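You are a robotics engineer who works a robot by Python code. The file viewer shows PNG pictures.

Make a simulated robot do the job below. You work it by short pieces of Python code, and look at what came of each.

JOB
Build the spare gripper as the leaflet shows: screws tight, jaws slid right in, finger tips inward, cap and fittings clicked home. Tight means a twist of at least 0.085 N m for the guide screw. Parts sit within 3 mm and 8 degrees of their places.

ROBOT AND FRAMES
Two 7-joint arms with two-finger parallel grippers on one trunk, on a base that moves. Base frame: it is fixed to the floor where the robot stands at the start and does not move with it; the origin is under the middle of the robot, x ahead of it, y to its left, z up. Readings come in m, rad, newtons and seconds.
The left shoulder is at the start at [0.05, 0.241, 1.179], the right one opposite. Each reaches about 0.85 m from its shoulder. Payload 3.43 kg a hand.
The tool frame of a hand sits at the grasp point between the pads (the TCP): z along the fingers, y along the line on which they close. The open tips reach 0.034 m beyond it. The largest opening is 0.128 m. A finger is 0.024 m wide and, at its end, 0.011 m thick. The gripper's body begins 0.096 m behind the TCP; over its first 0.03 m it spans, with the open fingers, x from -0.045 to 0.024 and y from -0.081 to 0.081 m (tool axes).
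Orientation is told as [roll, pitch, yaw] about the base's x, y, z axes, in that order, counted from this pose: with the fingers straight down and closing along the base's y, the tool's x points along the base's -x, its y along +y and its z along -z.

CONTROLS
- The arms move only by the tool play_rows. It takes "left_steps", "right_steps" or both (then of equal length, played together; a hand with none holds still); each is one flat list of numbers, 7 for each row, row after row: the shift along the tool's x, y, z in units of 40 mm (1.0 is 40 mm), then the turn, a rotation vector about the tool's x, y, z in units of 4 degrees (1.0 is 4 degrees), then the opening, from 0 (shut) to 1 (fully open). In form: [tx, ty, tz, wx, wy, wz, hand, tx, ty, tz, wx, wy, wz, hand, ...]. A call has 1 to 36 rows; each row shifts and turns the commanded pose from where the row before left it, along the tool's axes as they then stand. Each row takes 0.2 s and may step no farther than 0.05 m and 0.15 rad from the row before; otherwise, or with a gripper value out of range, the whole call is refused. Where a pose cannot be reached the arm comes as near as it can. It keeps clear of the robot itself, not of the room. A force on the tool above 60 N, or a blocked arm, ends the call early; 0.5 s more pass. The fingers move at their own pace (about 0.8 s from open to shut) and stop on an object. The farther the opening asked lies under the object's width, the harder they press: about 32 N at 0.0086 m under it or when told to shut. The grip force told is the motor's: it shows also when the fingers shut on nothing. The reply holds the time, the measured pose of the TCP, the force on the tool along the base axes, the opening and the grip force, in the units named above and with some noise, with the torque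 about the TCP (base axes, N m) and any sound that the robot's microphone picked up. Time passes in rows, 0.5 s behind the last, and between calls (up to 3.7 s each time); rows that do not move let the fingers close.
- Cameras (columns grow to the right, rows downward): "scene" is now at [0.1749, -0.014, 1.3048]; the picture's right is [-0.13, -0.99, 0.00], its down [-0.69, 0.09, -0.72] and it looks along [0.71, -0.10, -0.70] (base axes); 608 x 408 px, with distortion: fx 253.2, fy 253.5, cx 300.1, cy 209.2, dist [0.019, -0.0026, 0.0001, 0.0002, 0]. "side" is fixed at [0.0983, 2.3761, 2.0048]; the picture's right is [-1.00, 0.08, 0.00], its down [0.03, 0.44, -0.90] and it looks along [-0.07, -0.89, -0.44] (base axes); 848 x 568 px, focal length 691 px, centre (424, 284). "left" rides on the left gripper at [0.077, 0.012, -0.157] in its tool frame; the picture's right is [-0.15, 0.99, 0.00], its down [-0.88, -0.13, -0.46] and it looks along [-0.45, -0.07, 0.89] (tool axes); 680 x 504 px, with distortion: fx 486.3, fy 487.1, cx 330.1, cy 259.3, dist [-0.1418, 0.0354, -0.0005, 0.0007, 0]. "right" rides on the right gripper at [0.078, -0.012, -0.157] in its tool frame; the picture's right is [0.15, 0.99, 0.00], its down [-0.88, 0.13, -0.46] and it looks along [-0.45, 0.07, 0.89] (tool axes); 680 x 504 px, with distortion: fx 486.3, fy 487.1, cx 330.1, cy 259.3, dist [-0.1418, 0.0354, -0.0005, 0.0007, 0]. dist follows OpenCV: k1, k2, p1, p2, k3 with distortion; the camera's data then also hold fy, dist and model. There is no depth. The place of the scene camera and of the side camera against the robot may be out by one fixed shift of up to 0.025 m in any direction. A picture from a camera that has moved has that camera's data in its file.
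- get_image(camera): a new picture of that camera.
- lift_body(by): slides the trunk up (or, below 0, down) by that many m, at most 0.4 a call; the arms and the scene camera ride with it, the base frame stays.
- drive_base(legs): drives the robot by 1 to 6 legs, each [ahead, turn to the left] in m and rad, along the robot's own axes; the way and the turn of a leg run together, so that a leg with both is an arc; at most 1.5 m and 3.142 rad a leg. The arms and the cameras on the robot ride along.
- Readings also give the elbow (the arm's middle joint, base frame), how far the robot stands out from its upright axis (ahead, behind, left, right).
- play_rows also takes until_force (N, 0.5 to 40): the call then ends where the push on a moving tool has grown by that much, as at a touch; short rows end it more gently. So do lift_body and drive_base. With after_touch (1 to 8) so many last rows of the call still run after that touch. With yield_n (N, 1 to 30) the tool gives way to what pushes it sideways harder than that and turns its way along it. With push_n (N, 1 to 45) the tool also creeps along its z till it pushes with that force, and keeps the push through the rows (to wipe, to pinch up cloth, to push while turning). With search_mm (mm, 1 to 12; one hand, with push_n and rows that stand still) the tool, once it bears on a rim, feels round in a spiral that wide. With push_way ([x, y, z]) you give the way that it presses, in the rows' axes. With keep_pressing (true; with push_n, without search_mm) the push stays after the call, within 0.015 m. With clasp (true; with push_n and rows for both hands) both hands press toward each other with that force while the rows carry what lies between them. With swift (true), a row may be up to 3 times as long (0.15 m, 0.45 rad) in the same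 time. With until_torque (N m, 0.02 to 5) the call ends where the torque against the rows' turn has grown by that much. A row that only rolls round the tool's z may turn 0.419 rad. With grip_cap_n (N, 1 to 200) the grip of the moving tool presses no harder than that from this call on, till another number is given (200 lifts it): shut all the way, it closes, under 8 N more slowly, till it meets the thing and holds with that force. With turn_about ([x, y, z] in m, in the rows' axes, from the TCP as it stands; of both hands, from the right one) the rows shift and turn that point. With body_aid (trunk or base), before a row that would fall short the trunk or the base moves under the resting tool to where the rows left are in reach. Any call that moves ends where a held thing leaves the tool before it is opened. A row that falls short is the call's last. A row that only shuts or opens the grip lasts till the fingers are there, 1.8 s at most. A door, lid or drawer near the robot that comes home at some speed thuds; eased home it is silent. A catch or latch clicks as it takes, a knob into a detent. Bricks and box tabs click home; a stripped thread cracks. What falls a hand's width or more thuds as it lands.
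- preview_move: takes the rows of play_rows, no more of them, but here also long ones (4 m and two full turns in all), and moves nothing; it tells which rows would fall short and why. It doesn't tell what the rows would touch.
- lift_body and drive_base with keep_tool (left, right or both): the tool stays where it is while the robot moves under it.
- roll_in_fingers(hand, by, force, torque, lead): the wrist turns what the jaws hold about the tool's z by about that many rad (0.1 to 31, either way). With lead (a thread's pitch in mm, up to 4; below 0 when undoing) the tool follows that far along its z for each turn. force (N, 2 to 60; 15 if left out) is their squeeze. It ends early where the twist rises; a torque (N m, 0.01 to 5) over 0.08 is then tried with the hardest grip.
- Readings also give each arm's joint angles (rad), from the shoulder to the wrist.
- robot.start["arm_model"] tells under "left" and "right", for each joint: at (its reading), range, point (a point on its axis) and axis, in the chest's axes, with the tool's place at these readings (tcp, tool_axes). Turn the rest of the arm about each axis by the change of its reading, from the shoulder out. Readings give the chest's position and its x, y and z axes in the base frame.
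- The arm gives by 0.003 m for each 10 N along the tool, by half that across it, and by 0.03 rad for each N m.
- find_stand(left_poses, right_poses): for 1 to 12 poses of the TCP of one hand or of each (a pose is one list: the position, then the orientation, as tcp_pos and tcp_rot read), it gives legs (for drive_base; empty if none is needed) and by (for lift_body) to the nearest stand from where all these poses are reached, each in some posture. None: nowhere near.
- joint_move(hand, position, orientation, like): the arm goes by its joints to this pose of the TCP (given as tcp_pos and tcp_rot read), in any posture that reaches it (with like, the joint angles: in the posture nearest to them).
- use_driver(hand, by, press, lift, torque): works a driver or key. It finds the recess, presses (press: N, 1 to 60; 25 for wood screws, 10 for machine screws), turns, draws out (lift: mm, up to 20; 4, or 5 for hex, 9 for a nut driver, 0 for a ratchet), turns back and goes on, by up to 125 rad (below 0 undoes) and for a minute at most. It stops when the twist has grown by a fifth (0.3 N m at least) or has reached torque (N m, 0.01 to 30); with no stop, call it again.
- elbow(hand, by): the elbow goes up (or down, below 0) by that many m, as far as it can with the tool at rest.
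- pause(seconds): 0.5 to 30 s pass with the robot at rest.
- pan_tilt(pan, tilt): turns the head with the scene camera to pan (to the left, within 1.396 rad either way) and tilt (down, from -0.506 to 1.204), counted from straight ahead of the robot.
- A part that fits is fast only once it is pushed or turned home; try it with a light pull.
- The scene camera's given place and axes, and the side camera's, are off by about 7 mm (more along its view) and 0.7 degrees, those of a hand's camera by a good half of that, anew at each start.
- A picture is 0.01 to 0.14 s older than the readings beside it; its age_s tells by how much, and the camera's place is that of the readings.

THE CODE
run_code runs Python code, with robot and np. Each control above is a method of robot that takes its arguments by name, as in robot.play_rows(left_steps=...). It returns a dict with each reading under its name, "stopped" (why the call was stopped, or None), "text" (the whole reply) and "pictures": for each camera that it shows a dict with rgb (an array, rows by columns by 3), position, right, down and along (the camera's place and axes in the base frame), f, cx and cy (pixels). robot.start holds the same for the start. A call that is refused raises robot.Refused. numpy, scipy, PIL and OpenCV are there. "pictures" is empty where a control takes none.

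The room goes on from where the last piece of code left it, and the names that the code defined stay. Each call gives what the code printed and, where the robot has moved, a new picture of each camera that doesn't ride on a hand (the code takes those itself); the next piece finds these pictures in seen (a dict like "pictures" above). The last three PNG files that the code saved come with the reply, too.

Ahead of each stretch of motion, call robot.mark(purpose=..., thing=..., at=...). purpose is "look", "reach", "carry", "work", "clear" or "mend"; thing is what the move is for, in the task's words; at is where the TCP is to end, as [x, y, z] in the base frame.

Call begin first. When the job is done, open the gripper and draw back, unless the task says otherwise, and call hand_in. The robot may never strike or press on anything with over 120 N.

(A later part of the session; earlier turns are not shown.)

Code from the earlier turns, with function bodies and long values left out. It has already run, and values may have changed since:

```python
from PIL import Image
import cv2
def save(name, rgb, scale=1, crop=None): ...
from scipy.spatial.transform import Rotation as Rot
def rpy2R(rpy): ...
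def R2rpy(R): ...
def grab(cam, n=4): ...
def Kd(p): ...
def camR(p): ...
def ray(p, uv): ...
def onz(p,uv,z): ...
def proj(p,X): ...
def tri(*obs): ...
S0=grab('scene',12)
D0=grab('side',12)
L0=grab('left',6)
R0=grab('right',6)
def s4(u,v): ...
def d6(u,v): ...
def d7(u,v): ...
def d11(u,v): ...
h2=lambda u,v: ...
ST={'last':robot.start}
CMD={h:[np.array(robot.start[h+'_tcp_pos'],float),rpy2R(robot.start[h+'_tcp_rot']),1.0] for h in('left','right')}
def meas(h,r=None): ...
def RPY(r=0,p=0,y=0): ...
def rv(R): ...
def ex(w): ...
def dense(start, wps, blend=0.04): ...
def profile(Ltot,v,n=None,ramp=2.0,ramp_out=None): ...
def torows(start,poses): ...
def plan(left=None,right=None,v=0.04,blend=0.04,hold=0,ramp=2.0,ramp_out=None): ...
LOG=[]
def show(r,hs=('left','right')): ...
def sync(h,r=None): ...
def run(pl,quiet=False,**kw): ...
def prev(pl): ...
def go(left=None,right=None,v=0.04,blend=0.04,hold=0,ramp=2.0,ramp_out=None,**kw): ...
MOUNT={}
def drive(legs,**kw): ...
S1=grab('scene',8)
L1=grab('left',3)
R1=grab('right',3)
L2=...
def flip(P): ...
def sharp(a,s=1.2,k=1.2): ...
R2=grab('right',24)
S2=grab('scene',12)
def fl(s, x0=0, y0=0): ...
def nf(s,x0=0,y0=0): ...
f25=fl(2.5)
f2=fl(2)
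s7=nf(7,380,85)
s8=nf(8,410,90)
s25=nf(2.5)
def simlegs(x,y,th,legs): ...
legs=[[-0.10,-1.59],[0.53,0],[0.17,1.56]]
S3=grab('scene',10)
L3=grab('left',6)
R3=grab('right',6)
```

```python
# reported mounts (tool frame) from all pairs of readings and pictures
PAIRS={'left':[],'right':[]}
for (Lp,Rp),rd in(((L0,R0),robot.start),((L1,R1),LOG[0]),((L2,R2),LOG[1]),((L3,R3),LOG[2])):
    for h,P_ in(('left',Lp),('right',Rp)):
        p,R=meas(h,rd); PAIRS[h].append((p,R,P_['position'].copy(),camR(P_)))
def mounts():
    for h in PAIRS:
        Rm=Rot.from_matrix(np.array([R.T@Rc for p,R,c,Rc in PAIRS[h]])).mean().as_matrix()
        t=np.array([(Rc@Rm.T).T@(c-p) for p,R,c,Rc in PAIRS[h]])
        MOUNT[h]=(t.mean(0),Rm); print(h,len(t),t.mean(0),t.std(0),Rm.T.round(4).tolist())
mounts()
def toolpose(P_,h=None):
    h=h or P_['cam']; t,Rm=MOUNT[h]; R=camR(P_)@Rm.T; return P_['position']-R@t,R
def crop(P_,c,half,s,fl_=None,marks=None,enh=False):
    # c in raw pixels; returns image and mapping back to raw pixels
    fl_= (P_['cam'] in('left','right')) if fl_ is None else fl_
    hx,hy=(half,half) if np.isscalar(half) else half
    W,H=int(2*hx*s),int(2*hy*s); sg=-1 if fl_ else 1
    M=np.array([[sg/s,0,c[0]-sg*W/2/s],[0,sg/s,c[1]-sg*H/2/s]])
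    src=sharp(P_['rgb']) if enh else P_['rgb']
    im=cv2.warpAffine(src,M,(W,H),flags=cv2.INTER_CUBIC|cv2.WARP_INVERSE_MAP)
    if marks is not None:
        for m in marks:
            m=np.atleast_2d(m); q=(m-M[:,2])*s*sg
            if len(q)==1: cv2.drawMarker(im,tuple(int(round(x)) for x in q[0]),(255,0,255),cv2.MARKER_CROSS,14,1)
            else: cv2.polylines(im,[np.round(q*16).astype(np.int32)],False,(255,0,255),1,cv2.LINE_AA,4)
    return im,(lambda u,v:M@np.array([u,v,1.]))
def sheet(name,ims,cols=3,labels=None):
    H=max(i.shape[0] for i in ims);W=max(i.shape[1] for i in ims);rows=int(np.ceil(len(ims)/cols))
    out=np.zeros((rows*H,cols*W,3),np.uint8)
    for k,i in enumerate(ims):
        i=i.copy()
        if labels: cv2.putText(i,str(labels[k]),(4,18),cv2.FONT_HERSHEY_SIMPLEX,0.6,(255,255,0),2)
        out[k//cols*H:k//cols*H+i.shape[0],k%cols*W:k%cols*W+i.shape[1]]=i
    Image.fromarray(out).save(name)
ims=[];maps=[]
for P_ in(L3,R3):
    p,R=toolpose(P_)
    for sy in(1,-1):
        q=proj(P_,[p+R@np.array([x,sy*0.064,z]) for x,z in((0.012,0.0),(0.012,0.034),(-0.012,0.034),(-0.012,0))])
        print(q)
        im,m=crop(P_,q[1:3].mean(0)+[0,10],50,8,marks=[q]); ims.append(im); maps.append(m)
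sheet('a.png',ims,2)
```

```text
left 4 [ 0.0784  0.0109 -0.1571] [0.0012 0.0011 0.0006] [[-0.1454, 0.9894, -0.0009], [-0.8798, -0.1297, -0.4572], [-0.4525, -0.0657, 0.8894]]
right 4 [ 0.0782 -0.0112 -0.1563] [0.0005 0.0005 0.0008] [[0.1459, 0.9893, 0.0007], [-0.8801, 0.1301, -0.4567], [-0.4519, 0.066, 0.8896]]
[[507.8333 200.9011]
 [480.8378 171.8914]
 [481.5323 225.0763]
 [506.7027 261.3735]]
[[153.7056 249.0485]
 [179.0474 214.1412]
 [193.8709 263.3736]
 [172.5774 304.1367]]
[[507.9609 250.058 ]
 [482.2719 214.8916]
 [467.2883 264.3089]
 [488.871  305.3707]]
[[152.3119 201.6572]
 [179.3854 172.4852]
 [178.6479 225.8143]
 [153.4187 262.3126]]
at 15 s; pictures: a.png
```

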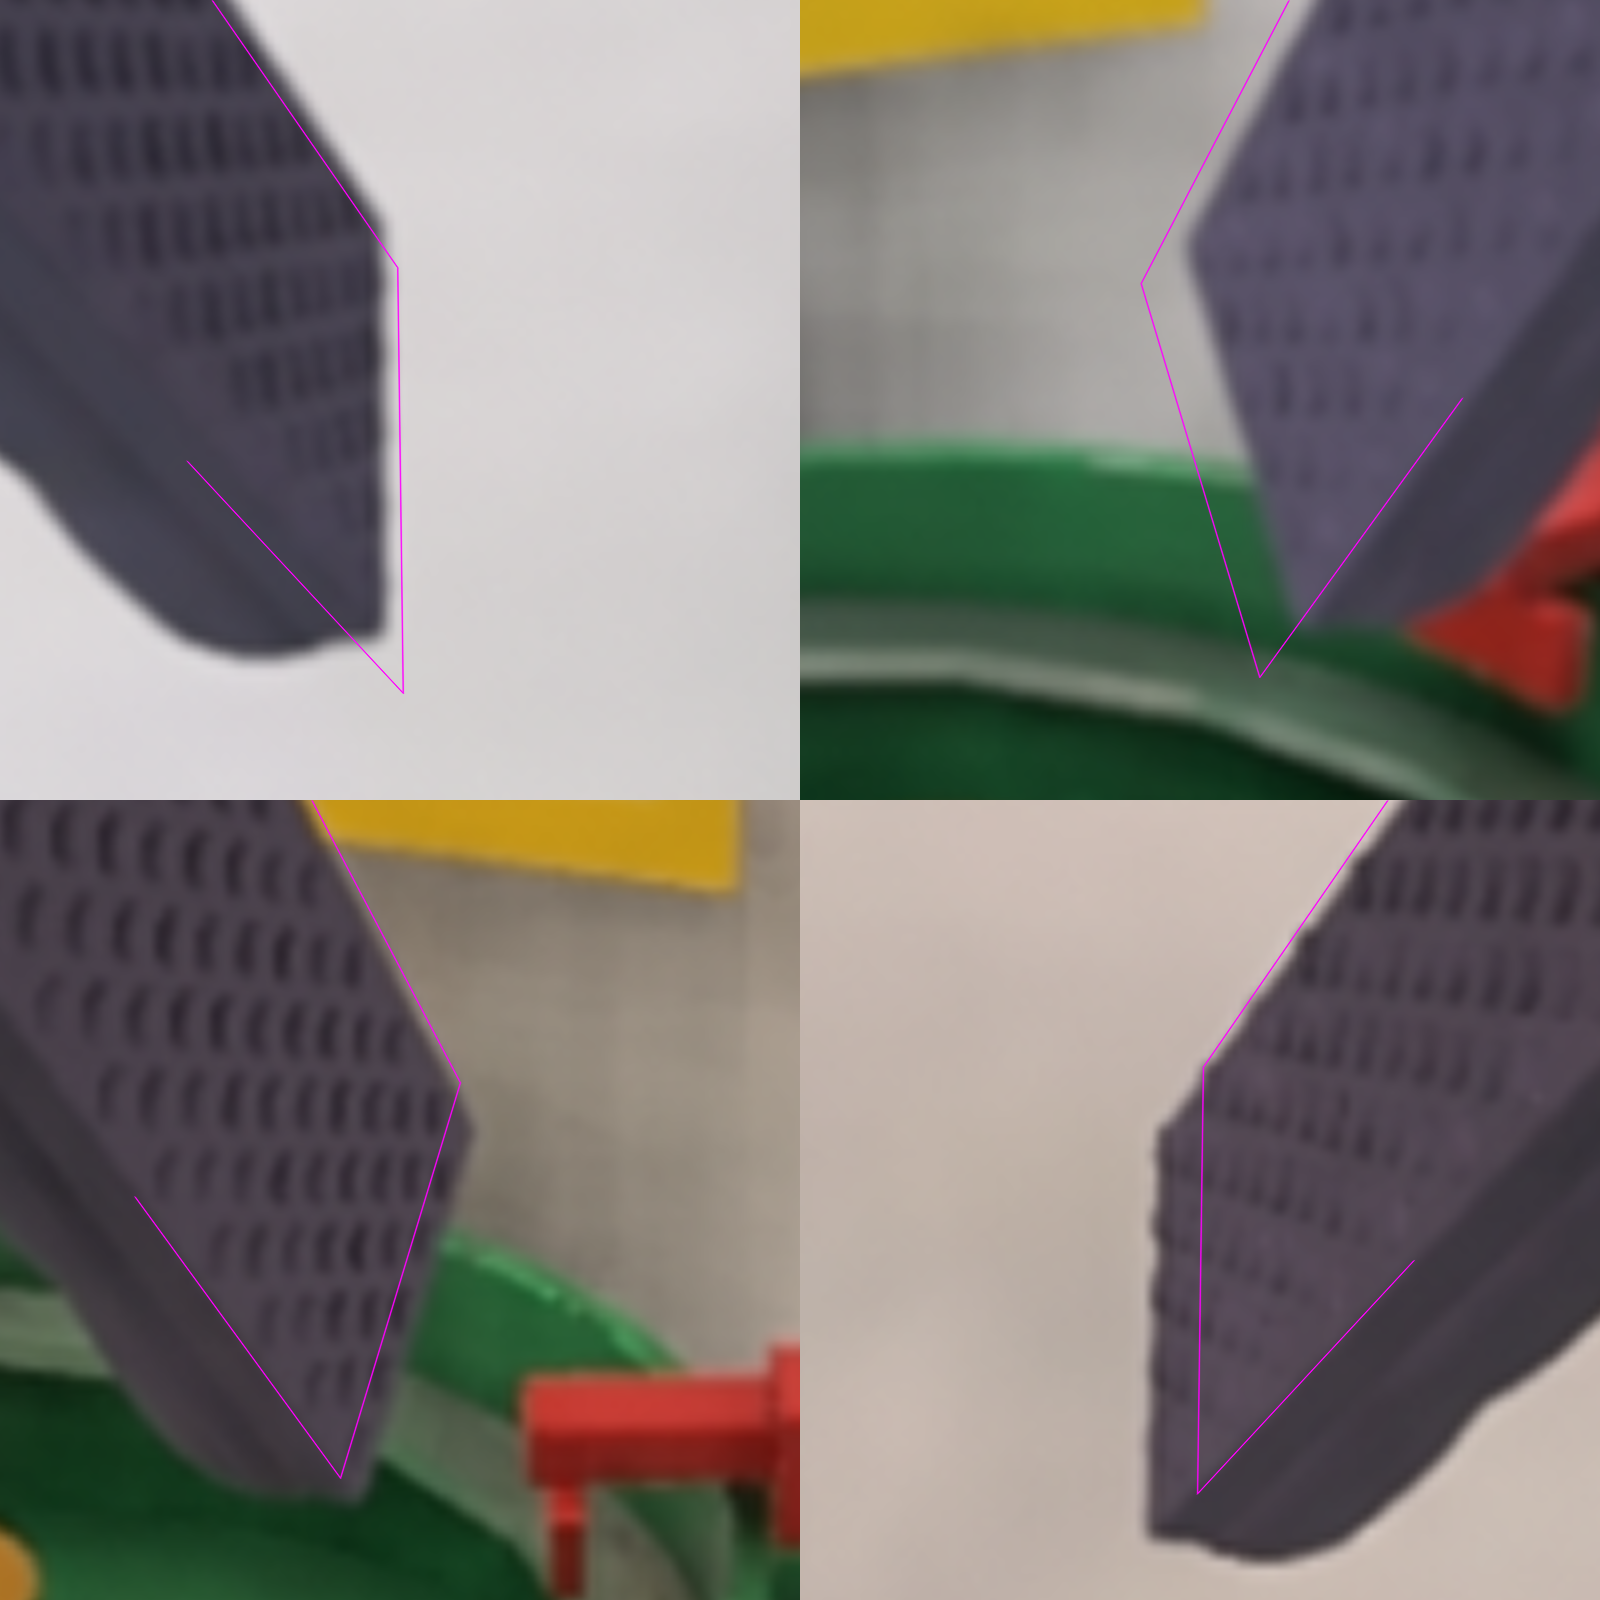

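```python
from scipy.optimize import least_squares
FING={'left':[maps[0](387,222),maps[0](387,637),maps[1](387,243),maps[1](498,632)],
      'right':[maps[2](474,330),maps[2](363,702),maps[3](357,332),maps[3](346,738)]}
IM=dict(S0=S0,S1=S1,S2=S2,S3=S3,L0=L0,L1=L1,L2=L2,L3=L3,R0=R0,R1=R1,R2=R2,R3=R3,D0=D0)
DEL={c:np.zeros(6) for c in('left','right','scene','side')}
def cor(P_,D=None):
    d=(D or DEL)[P_['cam']]; Rc=camR(P_); Q=dict(P_); 
    Q['position']=P_['position']+Rc@d[:3]; Rn=Rc@ex(d[3:]); Q['right'],Q['down'],Q['along']=Rn.T; return Q
def fproj(P_,X):
    X=np.atleast_2d(np.array(X,float)); Xc=(X-P_['position'])@camR(P_); x=Xc[:,0]/Xc[:,2]; y=Xc[:,1]/Xc[:,2]
    d=P_.get('dist',np.zeros(5)); r2=x*x+y*y; k=1+d[0]*r2+d[1]*r2*r2
    xd=x*k+2*d[2]*x*y+d[3]*(r2+2*x*x); yd=y*k+d[2]*(r2+2*y*y)+2*d[3]*x*y
    out=np.c_[P_['f']*xd+P_['cx'],P_.get('fy',P_['f'])*yd+P_['cy']]
    out[(Xc[:,2]<=0)|(r2>4)]=-1e4
    return out
def rect(P_,c,ex_,ey_,half,res,gray=False):
    hx,hy=(half,half) if np.isscalar(half) else half
    nx,ny=int(round(hx/res)),int(round(hy/res))
    u,v=np.meshgrid(np.arange(-nx,nx+1)*res,np.arange(-ny,ny+1)*res)
    X=np.array(c)+u.reshape(-1,1)*ex_+v.reshape(-1,1)*ey_
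    q=fproj(P_,X).astype(np.float32).reshape(u.shape+(2,))
    src=P_['rgb'].astype(np.float32).mean(2) if gray else P_['rgb']
    return cv2.remap(src,q[...,0],q[...,1],cv2.INTER_CUBIC)
def subpeak(m):
    y,x=np.unravel_index(np.argmax(m),m.shape)
    if not(0<x<m.shape[1]-1 and 0<y<m.shape[0]-1): return None
    dx=(m[y,x-1]-m[y,x+1])/(2*(m[y,x-1]-2*m[y,x]+m[y,x+1])); dy=(m[y-1,x]-m[y+1,x])/(2*(m[y-1,x]-2*m[y,x]+m[y+1,x]))
    return x+dx,y+dy,m[y,x]
def match(c,e1,e2,half,ref,others,search=0.012,res=0.0005,thr=0.8):
    c=np.array(c,float); A=cor(IM[ref]); T=rect(A,c,e1,e2,half,res,True)
    obs={ref:fproj(A,c)[0]}
    if T.std()<6: return {}
    for k in others:
        if k==ref: continue
        B=cor(IM[k]); q=fproj(B,c)[0]; H,W=B['rgb'].shape[:2]
        if not(12<q[0]<W-12 and 12<q[1]<H-12): continue
        px=np.linalg.norm(c-B['position'])/B['f']; pa=np.linalg.norm(c-A['position'])/A['f']
        Tb=cv2.GaussianBlur(T,(0,0),0.8*np.sqrt(px*px-pa*pa)/res) if px>pa*1.1 else T
        I=rect(B,c,e1,e2,half+search,res,True); m=cv2.matchTemplate(I,Tb,cv2.TM_CCOEFF_NORMED); s=subpeak(m)
        if s and s[2]>thr:
            o=(m.shape[0]-1)/2; obs[k]=fproj(B,c+e1*(s[0]-o)*res+e2*(s[1]-o)*res)[0]
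    return obs if len(obs)>1 else {}
EX=np.array([0,-1.,0]);EY=np.array([-1.,0,0])
BRl=np.array([0.7513,-0.2377,0.866]); e1=np.array([0.031,0.9995,0]); e2=np.array([0.150,-0.0047,0.2546]); e2/=np.linalg.norm(e2)
TR=[]
for a in np.arange(0.035,0.40,0.04):
    for b in np.arange(0.03,0.29,0.04):
        c=BRl+a*e1+b*e2
        best={}
        for ref in('R2','L2','R1','L1'):
            q=fproj(IM[ref],c)[0]
            if not(25<q[0]<655 and 25<q[1]<400): continue
            o=match(c,e1,e2,0.02,ref,['S0','S1','S2','S3','L1','L2','R1','R2'],thr=0.85)
            if len(o)>len(best): best=o
        if len(best)>=3: TR.append([c,best])
print(len(TR),[len(t[1]) for t in TR])
def init(obs): 
    X,res=tri(*[(cor(IM[k]),uv) for k,uv in obs.items()]); return X
n26=nf(2.6)
cands=[('housing',(0.572,-0.117,0.915),0.028,'R1'),
 ('port1',onz(R1,f2(485,795),0.882),0.009,'R1'),('port2',onz(R1,f2(742,845),0.882),0.009,'R1'),
 ('cs1',onz(R1,f2(512,621),0.872),0.008,'R1'),('cs2',onz(R1,f2(791,669),0.872),0.008,'R1'),
 ('dial1',onz(R1,f2(1073,685),0.868),0.012,'R1'),('dial2',onz(R1,f2(1192,805),0.868),0.012,'R1'),('dial3',onz(R1,f2(1213,654),0.868),0.012,'R1'),
 ('star1',onz(L1,f2(735,608),0.868),0.016,'L1'),('star2',onz(L1,f2(700,708),0.868),0.016,'L1'),('star3',onz(L1,f2(510,668),0.868),0.016,'L1'),('star4',onz(L1,f2(650,540),0.868),0.016,'L1'),('star5',onz(L1,f2(585,745),0.868),0.016,'L1'),
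 ('knob',onz(R3,f2(276,607),1.01),0.011,'R3'),('yl',onz(L1,f2(420,890),0.862),0.012,'L1')]
for n,c,hf,ref in cands:
    o=match(c,EX,EY,hf,ref,[k for k in IM if k!='D0'],search=0.01,thr=0.8)
    if o:
        X,res=tri(*[(cor(IM[k]),uv) for k,uv in o.items()]); print(n,X,dict(zip(o,[r.tolist() for r in res])))
        TR.append([X,o,n])
```

```text
53 [3, 3, 3, 4, 5, 3, 3, 3, 6, 7, 5, 5, 5, 6, 6, 5, 4, 3, 7, 7, 5, 4, 4, 7, 7, 5, 4, 4, 4, 6, 6, 5, 4, 3, 3, 5, 6, 5, 5, 3, 5, 5, 5, 5, 5, 3, 3, 3, 3, 3, 3, 3, 3]
housing [ 0.5732 -0.1192  0.9121] {'R1': [-3.0, 0.2], 'S0': [-1.2, 1.8], 'S1': [-0.3, 2.4], 'S2': [-0.3, 2.4], 'L0': [-0.1, 3.3], 'L1': [-1.7, 1.6], 'R0': [-1.3, 4.7]}
port1 [ 0.5396 -0.0556  0.8784] {'R1': [-1.9, -0.2], 'S0': [-1.0, 1.9], 'S1': [0.0, 2.2], 'S2': [0.1, 2.2], 'L0': [0.3, 3.4], 'L1': [-0.9, 2.0], 'R0': [-0.9, 3.6]}
port2 [ 0.5337 -0.1769  0.8832] {'R1': [-3.6, -1.4], 'S0': [-1.5, 0.8], 'S1': [-0.5, 1.8], 'S2': [-0.6, 1.9], 'L1': [-2.2, 1.5], 'R0': [-1.7, 5.0]}
cs1 [ 0.6286 -0.0464  0.8674] {'R1': [-1.7, 0.5], 'S2': [-0.2, 3.5], 'L0': [0.9, 1.5], 'L1': [-0.0, 0.6], 'R0': [-0.5, 2.5]}
cs2 [ 0.6221 -0.1891  0.8685] {'R1': [-1.7, -1.1], 'L1': [1.1, -1.6], 'R0': [0.2, 2.1]}
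dial1 [ 0.6393 -0.3366  0.8505] {'R1': [-1.2, -0.0], 'R0': [1.0, -0.1]}
star1 [0.5917 0.0789 0.8625] {'L1': [-0.5, 3.1], 'S0': [-0.8, 2.4], 'S1': [0.4, 2.5], 'S2': [0.7, 2.5], 'L0': [-0.2, 3.9], 'R0': [1.6, 3.6], 'R1': [-1.4, 1.7]}
star2 [0.543  0.1051 0.8654] {'L1': [0.3, 3.6], 'S0': [-0.6, 1.9], 'S1': [1.2, 2.0], 'S2': [1.2, 2.0], 'L0': [1.1, 4.9], 'R1': [1.8, 1.1]}
star3 [0.578  0.1974 0.8615] {'L1': [1.8, 3.6], 'S1': [0.8, 2.7], 'S2': [0.9, 2.7], 'L0': [1.9, 3.9]}
star4 [0.6356 0.1176 0.863 ] {'L1': [0.2, 2.9], 'S0': [-0.3, 2.3], 'S1': [1.0, 2.5], 'S2': [0.9, 2.5], 'L0': [0.3, 4.2], 'R0': [0.9, 3.5], 'R1': [0.7, 2.2]}
star5 [0.5341 0.1644 0.8595] {'L1': [1.9, 2.9], 'S1': [1.6, 2.4], 'S2': [1.7, 2.6], 'L0': [2.2, 3.2], 'R1': [1.5, 0.7]}
at 15 s; pictures: none, as the robot has not moved
```

```python
f8=fl(8,490,390)
MAN={'knob':{'L3':f2(923,634),'R3':f2(276,606),'S3':n26(667,441),'S2':s7(1047,415)},
 'blue':{'L3':f2(667,578),'R3':f2(115,493),'S3':n26(553,406)},
 'redc':{'L3':f2(1113,516),'R3':f2(521,553),'S3':n26(768,391)},
 'orange':{'L3':f2(918,750),'R3':f2(42,675),'S3':n26(622,494)},
 'spring':{'L3':f2(1160,826),'R3':f2(595,886),'S3':n26(808,534)},
 'labTR':{'L3':f2(988,331),'R3':f2(496,346),'S3':n26(724,289),'S2':s7(1172,60)},
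 'labBR':{'L3':f2(988,413),'R3':f2(494,430),'S3':n26(727,329),'S2':s7(1105,168)},
 'jawpeg':{'L3':f2(517,858),'S3':n26(510,524),'R2':f8(1235,330)},
 'fingC':{'L3':f2(349,880),'S3':n26(425,534),'R2':f8(695,268)},
 'fingB':{'L3':f2(294,957),'S3':n26(395,567),'R2':f8(668,505)},
 'piston':{'L3':f2(521,967),'S3':n26(494,571),'S2':s7(510,730)},
 'yRend':{'L3':f2(651,824),'R2':f25(1678,1078)},
}
for n,o in MAN.items(): TR.append([init(o),o,n,0.7])
FP=np.array([0.012,0.034])
def BA(verbose=True):
    global FP
    cams=['left','right','scene']
    x0=np.r_[np.concatenate([DEL[c] for c in cams]),FP,np.concatenate([t[0] for t in TR])]
    by={}
    for i,t in enumerate(TR):
        for k,uv in t[1].items():
            if IM[k]['cam'] in cams: by.setdefault(k,[]).append((i,uv,t[3] if len(t)>3 else 0.35))
    def fun(x,split=False):
        D={c:x[6*i:6*i+6] for i,c in enumerate(cams)}; fp=x[18:20]; X=x[20:].reshape(-1,3); out={}
        for k,l in by.items():
            out[k]=((fproj(cor(IM[k],D),X[[a[0] for a in l]])-np.array([a[1] for a in l]))/np.array([a[2] for a in l])[:,None]).ravel()
        for h,P_ in(('left',L3),('right',R3)):
            p,R=toolpose(P_); 
            pts=[p+R@np.array([sx*fp[0],sy*0.064,fp[1]]) for sy in(1,-1) for sx in(-1,1)]
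            out['F'+h]=((fproj(cor(P_,D),pts)-np.array(FING[h]))/0.4).ravel()
        out['prior']=np.r_[[D[c]/np.r_[[s]*3,[a]*3] for c,s,a in(('left',.0025,.005),('right',.0025,.005),('scene',.015,.008))]].ravel()
        out['pf']=(fp-[0.012,0.034])/[0.0005,0.001]
        return out if split else np.concatenate(list(out.values()))
    s=least_squares(fun,x0,loss='soft_l1',f_scale=1.5,x_scale=0.001,max_nfev=30)
    for i,c in enumerate(cams): DEL[c]=s.x[6*i:6*i+6]
    FP=s.x[18:20]
    for t,X in zip(TR,s.x[20:].reshape(-1,3)): t[0]=X
    cov=np.linalg.inv(s.jac.T@s.jac); sd=np.sqrt(np.diag(cov))
    if verbose:
        for i,c in enumerate(cams): print(c,(DEL[c][:3]*1e3).round(2),np.degrees(DEL[c][3:]).round(3),'sd',(sd[6*i:6*i+3]*1e3).round(2),np.degrees(sd[6*i+3:6*i+6]).round(3))
        print('FP',FP,{k:(len(v),round(float(np.sqrt(np.mean(v**2))),2)) for k,v in fun(s.x,True).items()})
        for t in TR:
            if len(t)>2: print(t[2],t[0])
BA()
```

```text
left [ 0.09 -2.95  2.03] [-0.394  0.197 -0.295] sd [0.26 0.43 0.34] [0.073 0.056 0.034]
right [ 0.06  4.52 -7.97] [ 0.084 -0.127 -0.658] sd [0.27 0.47 0.35] [0.081 0.058 0.034]
scene [-2.83 10.19  4.97] [ 0.335 -0.151 -0.771] sd [0.52 0.5  0.42] [0.046 0.048 0.034]
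FP [0.0116 0.0313] {'R1': (44, 1.53), 'S1': (96, 0.43), 'S2': (114, 0.45), 'R2': (82, 0.58), 'S0': (112, 0.41), 'L1': (52, 0.72), 'L2': (76, 0.4), 'L0': (16, 1.55), 'R0': (16, 1.38), 'L3': (24, 1.0), 'R3': (14, 1.2), 'S3': (22, 1.15), 'Fleft': (8, 0.78), 'Fright': (8, 0.57), 'prior': (18, 1.26), 'pf': (2, 1.96)}
housing [ 0.5755 -0.1176  0.9071]
port1 [ 0.5403 -0.0538  0.8746]
port2 [ 0.537  -0.1769  0.8754]
cs1 [ 0.6301 -0.0445  0.8665]
cs2 [ 0.6272 -0.19    0.8669]
dial1 [ 0.6408 -0.3372  0.8615]
star1 [0.5907 0.081  0.8592]
star2 [0.5416 0.1066 0.8604]
star3 [0.5759 0.1979 0.8571]
star4 [0.6343 0.12   0.8598]
star5 [0.5315 0.1642 0.8588]
knob [ 0.8365 -0.5832  1.0068]
blue [ 0.867  -0.5027  1.0259]
redc [ 0.8626 -0.6655  1.0259]
orange [ 0.7564 -0.5521  1.0251]
spring [ 0.8589 -0.7023  0.8727]
labTR [ 0.9174 -0.6399  1.0851]
labBR [ 0.9168 -0.6403  1.0512]
jawpeg [ 0.9042 -0.4259  0.882 ]
fingC [ 0.9009 -0.3535  0.8854]
fingB [ 0.8604 -0.3381  0.8859]
piston [ 0.8153 -0.4341  0.9124]
yRend [ 0.9424 -0.4855  0.8546]
at 15 s; pictures: none, as the robot has not moved
```

```python
def T(**kw):
    X,res=tri(*[(cor(IM[k]),uv) for k,uv in kw.items()]); return X,[r.tolist() for r in res]
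def circ(c,r,n=64,ax=None):
    a=np.linspace(0,2*np.pi,n+1); 
    return np.array(c)+r*np.c_[np.cos(a),np.sin(a),0*a]
print('post top',T(L3=f2(1268,700),R3=f2(530,770),S3=n26(810,480)))
print('post foot',T(L3=f2(1222,945),R3=f2(525,1005),S3=n26(807,585)))
print('chute back end top',T(L3=f2(1317,579),R3=f2(626,667),S3=n26(841,433)))
print('chute front end top',T(R3=f2(635,697),S3=n26(854,444)))
print('chute start',T(L3=f2(1127,728),R3=f2(238,716),S3=n26(710,485)))
print('bowl2 sq hole',T(R3=f2(1005,1005),S3=n26(993,549)))
print('bowl2 back socket',T(R3=f2(977,802),S3=n26(962,461)))
for uv in [(832,920),(860,850),(1000,818)]: print('bowl2 rim',onz(cor(R3),f2(*uv),0.90))
print('bowl2 left edge S3',onz(cor(S3),n26(917,520),0.90),onz(cor(S3),n26(1090,530),0.90))
ims=[]
c=np.array([0.8589,-0.7023,0.8727])
for k in('L3','R3'):
    P_=cor(IM[k]); im,m=crop(P_,fproj(P_,c)[0],40,10,marks=[fproj(P_,circ(c,0.018)),fproj(P_,circ(c-[0,0,0.018],0.018))]); ims.append(im)
sheet('a.png',ims,2)
P_=cor(S3); im=rect(P_,(0.78,-0.6,0.855),EX,EY,(0.38,0.2),0.0005); save('b.png',im)
```

```text
post top (array([ 0.7935, -0.6863,  0.9881]), [[-0.3, 1.3], [-0.8, 1.6], [-0.3, 1.0]])
post foot (array([ 0.7909, -0.6873,  0.8777]), [[-0.4, 0.4], [-0.5, 0.1], [-0.3, 0.2]])
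chute back end top (array([ 0.8095, -0.7118,  1.0189]), [[-0.1, 0.3], [-0.2, -0.5], [-0.1, -0.1]])
chute front end top (array([ 0.79  , -0.7168,  1.0222]), [[0.0, -0.3], [-0.0, -0.1]])
chute start (array([ 0.7586, -0.6107,  1.0203]), [[-0.2, 2.4], [-0.7, 1.1], [-0.2, 1.1]])
bowl2 sq hole (array([ 0.8443, -0.8865,  0.842 ]), [[-0.9, -2.0], [-0.4, -0.6]])
bowl2 back socket (array([ 0.9211, -0.8741,  0.8924]), [[0.0, 0.5], [0.0, 0.2]])
bowl2 rim [ 0.8304 -0.7982  0.9   ]
bowl2 rim [ 0.8711 -0.8122  0.9   ]
bowl2 rim [ 0.9015 -0.8794  0.9   ]
bowl2 left edge S3 [ 0.8339 -0.7969  0.9   ] [ 0.7969 -0.9445  0.9   ]
at 15 s; pictures: a.png, b.png
```

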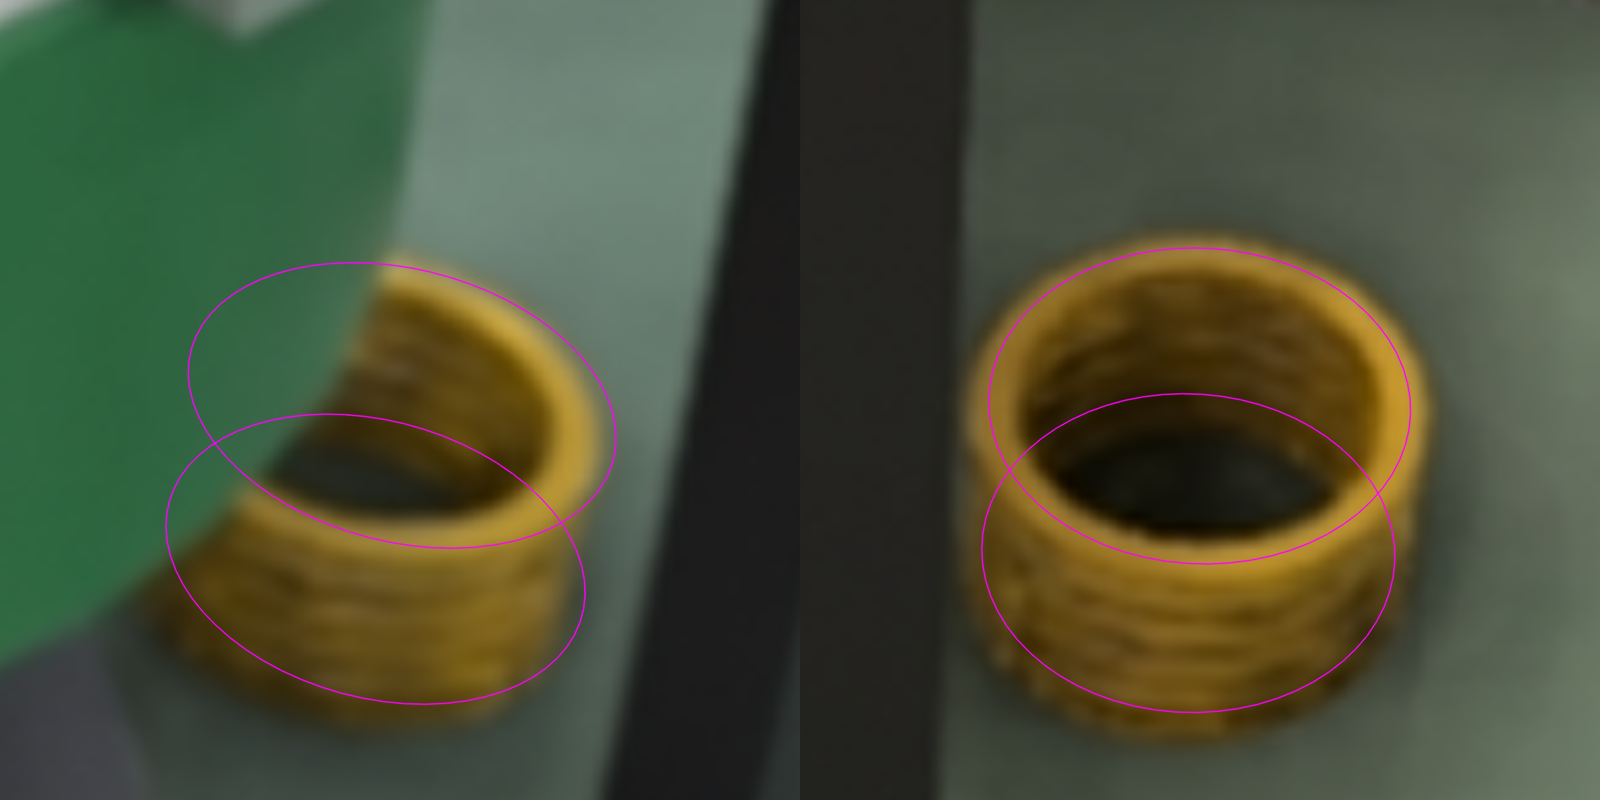

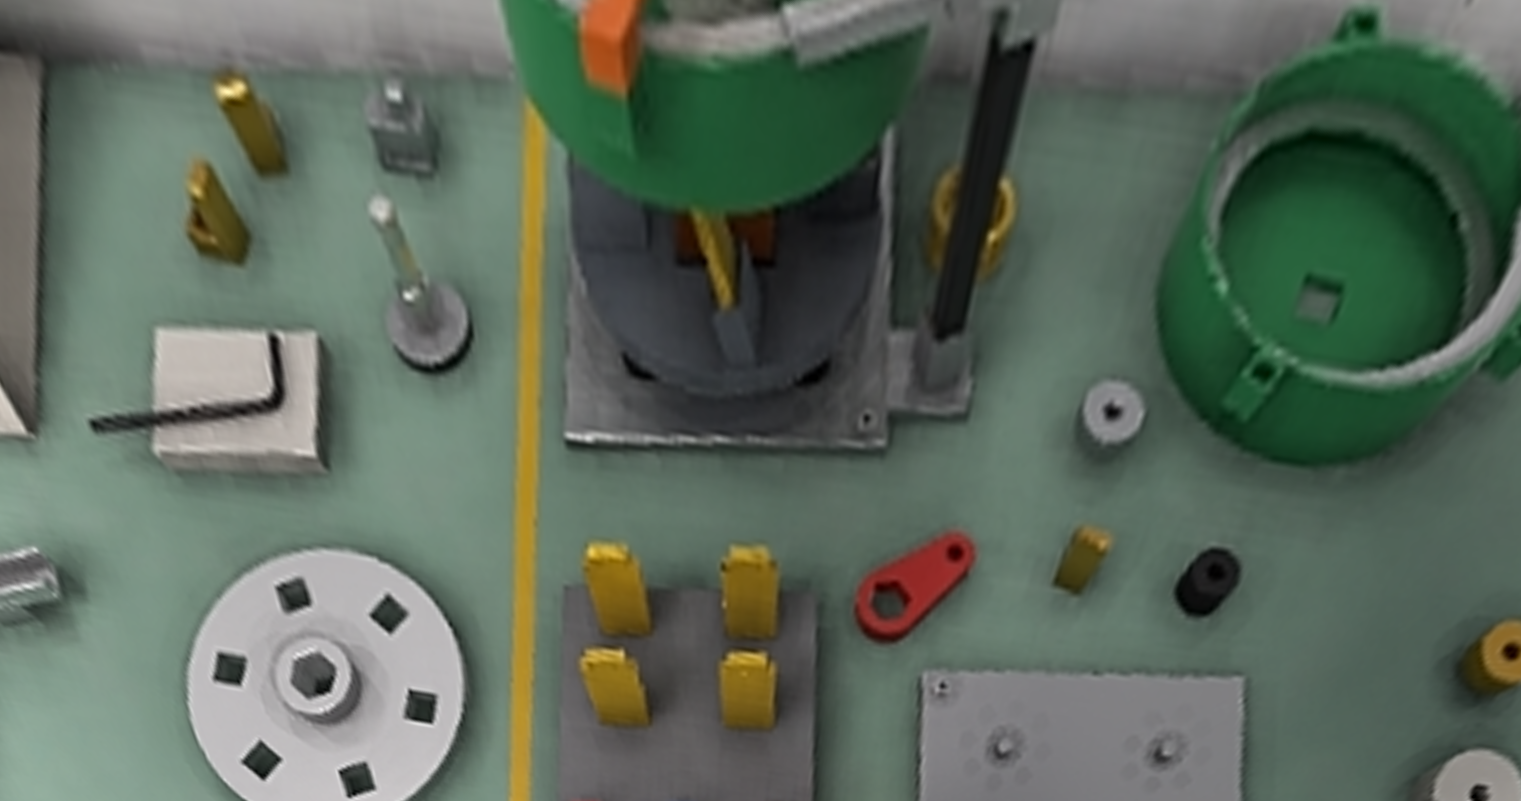

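```python
from scipy.ndimage import map_coordinates
def edgefit(model,x0,pics,search=(4,2.5,1.5),prior=None,minstr=6,verbose=True):
    # model(x)-> list of (points Nx3, list of picture indices or None, polarity 0/+1/-1 of brightness along left normal)
    x=np.array(x0,float); F=[cv2.GaussianBlur(P_['rgb'].astype(np.float32),(0,0),0.6) for P_ in pics]
    for sr in search:
        obs=[]
        for j,m in enumerate(model(x)):
            pts=m[0]; idx=m[1] if len(m)>1 and m[1] is not None else range(len(pics)); pol=m[2] if len(m)>2 else 0
            for i in idx:
                q=fproj(pics[i],pts); t=np.gradient(q,axis=0); t/=np.linalg.norm(t,axis=1)[:,None]+1e-12; n=np.c_[t[:,1],-t[:,0]]
                s=np.arange(-sr-0.5,sr+0.51,0.125); Q=q[:,None]+n[:,None]*s[None,:,None]
                V=np.stack([map_coordinates(F[i][...,c],[Q[...,1],Q[...,0]],order=3,mode='nearest') for c in range(3)],-1)
                G=V[:,8:]-V[:,:-8]; g=np.linalg.norm(G,axis=2)/1.73
                if pol: g=g*(np.sign(G.sum(2))==pol)
                k=g.argmax(1); ok=(k>0)&(k<g.shape[1]-1)&(g.max(1)>minstr)&(q[:,0]>3)&(q[:,1]>3)&(q[:,0]<F[i].shape[1]-3)&(q[:,1]<F[i].shape[0]-3)
                obs.append((j,i,np.where(ok)[0],(q+n*s[4:-4][k][:,None])[ok],n[ok]))
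        def fun(x):
            M=model(x); out=[((fproj(pics[i],M[j][0][ix])-e)*n).sum(1)/0.4 for j,i,ix,e,n in obs if len(ix)]
            if prior is not None: out.append((x-np.array(x0))/np.array(prior))
            return np.concatenate(out)
        so=least_squares(fun,x,loss='cauchy',f_scale=1.0,x_scale=0.001); x=so.x
    if verbose:
        sd=np.sqrt(np.diag(np.linalg.pinv(so.jac.T@so.jac))); print('fit',x.round(5).tolist(),'sd(mm)',(sd*1e3).round(2),'n',len(so.fun),'med px',round(float(np.median(abs(so.fun)))*0.4,2))
    return x
def arc(c,r,a0=0,a1=360,n=48):
    a=np.radians(np.linspace(a0,a1,n)); return np.array(c)+r*np.c_[np.cos(a),np.sin(a),0*a]
def overlay(name,model,x,pics,half=40,s=8,cols=None,c=None):
    M=model(x); ims=[]
    c=np.concatenate([m[0] for m in M]).mean(0) if c is None else c
    for i,P_ in enumerate(pics):
        hf=half[i] if isinstance(half,list) else half
        ims.append(crop(P_,fproj(P_,c)[0],hf,s*(half[0]/hf if isinstance(half,list) else 1),marks=[fproj(P_,m[0]) for m in M if len(m)<2 or m[1] is None or i in m[1]])[0])
    sheet(name,ims,cols or min(len(ims),3))
def spring_m(x): return [(arc(x[:3],x[3]),[1]),(arc(x[:3],x[3],190,330),[0]),(arc(x[:3],x[4],-80,80),[1]),(arc(x[:3],x[4],-110,-20),[0])]
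pics=[cor(L3),cor(R3)]
xs=edgefit(spring_m,[0.855,-0.7005,0.876,0.0155,0.019],pics,search=(2.5,2,1.5))
overlay('a.png',spring_m,xs,pics)
def hous_m(x):
    c=x[:3]; out=[(arc(c,x[3]),),(arc(c,x[4]),)]
    for k in range(3):
        a=x[6]*10+k*2*np.pi/3; out.append((arc(c+x[5]*np.array([np.cos(a),np.sin(a),0]),x[7],n=12),))
    return out
pics=[cor(R1),cor(R0),cor(L1),cor(L0)]
xh=edgefit(hous_m,[0.5755,-0.1176,0.9071,0.02,0.036,0.028,-0.003,0.0025],pics)
overlay('b.png',hous_m,xh,pics,half=50,s=7,cols=2)
def box(lo,hi):
    lo=np.array(lo,float);hi=np.array(hi,float); return lo,hi
def gboxes(h,w=0.128):
    s=1 if h=='left' else -1
    B=[box((-0.045,-0.072,-0.17),(0.026,0.072,-0.096)),box((0.026,s*0.012-0.024,-0.215),(0.112,s*0.012+0.024,-0.145)),box((-0.045,-0.045,-0.28),(0.045,0.045,-0.17))]
    for sg in(1,-1):
        for z0,z1,t in((0.0,0.034,0.012),(-0.05,0,0.016),(-0.096,-0.05,0.018)):
            y=sorted([sg*w/2,sg*(w/2+t)]); B.append(box((-0.012,y[0],z0),(0.012,y[1],z1)))
    return B
def boxedges(lo,hi):
    E=[]
    for ax in range(3):
        o=[i for i in range(3) if i!=ax]
        for a in(lo,hi):
            for b in(lo,hi):
                p=np.zeros((6,3)); p[:,ax]=np.linspace(lo[ax],hi[ax],6); p[:,o[0]]=a[o[0]]; p[:,o[1]]=b[o[1]]; E.append(p)
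    return E
P_=cor(S3); mk=[]
for h,Q in(('left',L3),('right',R3)):
    p,R=toolpose(Q)
    for b in gboxes(h): mk+=[fproj(P_,p+e@R.T) for e in boxedges(*b) if np.abs(fproj(P_,p+e@R.T)).max()<3000]
save('c.png',crop(P_,(304,110),(304,110),2.6,marks=mk)[0])
```

```text
fit [0.85766, -0.7024, 0.87353, 0.01562, 0.01923] sd(mm) [0.18 0.06 0.18 0.07 0.09] n 149 med px 0.12
fit [0.58103, -0.11585, 0.90733, 0.02002, 0.03609, 0.02793, -0.02414, 0.00819] sd(mm) [0.07 0.04 0.11 0.05 0.05 0.1  0.68 0.1 ] n 442 med px 0.26
at 15 s; pictures: a.png, b.png, c.png
```

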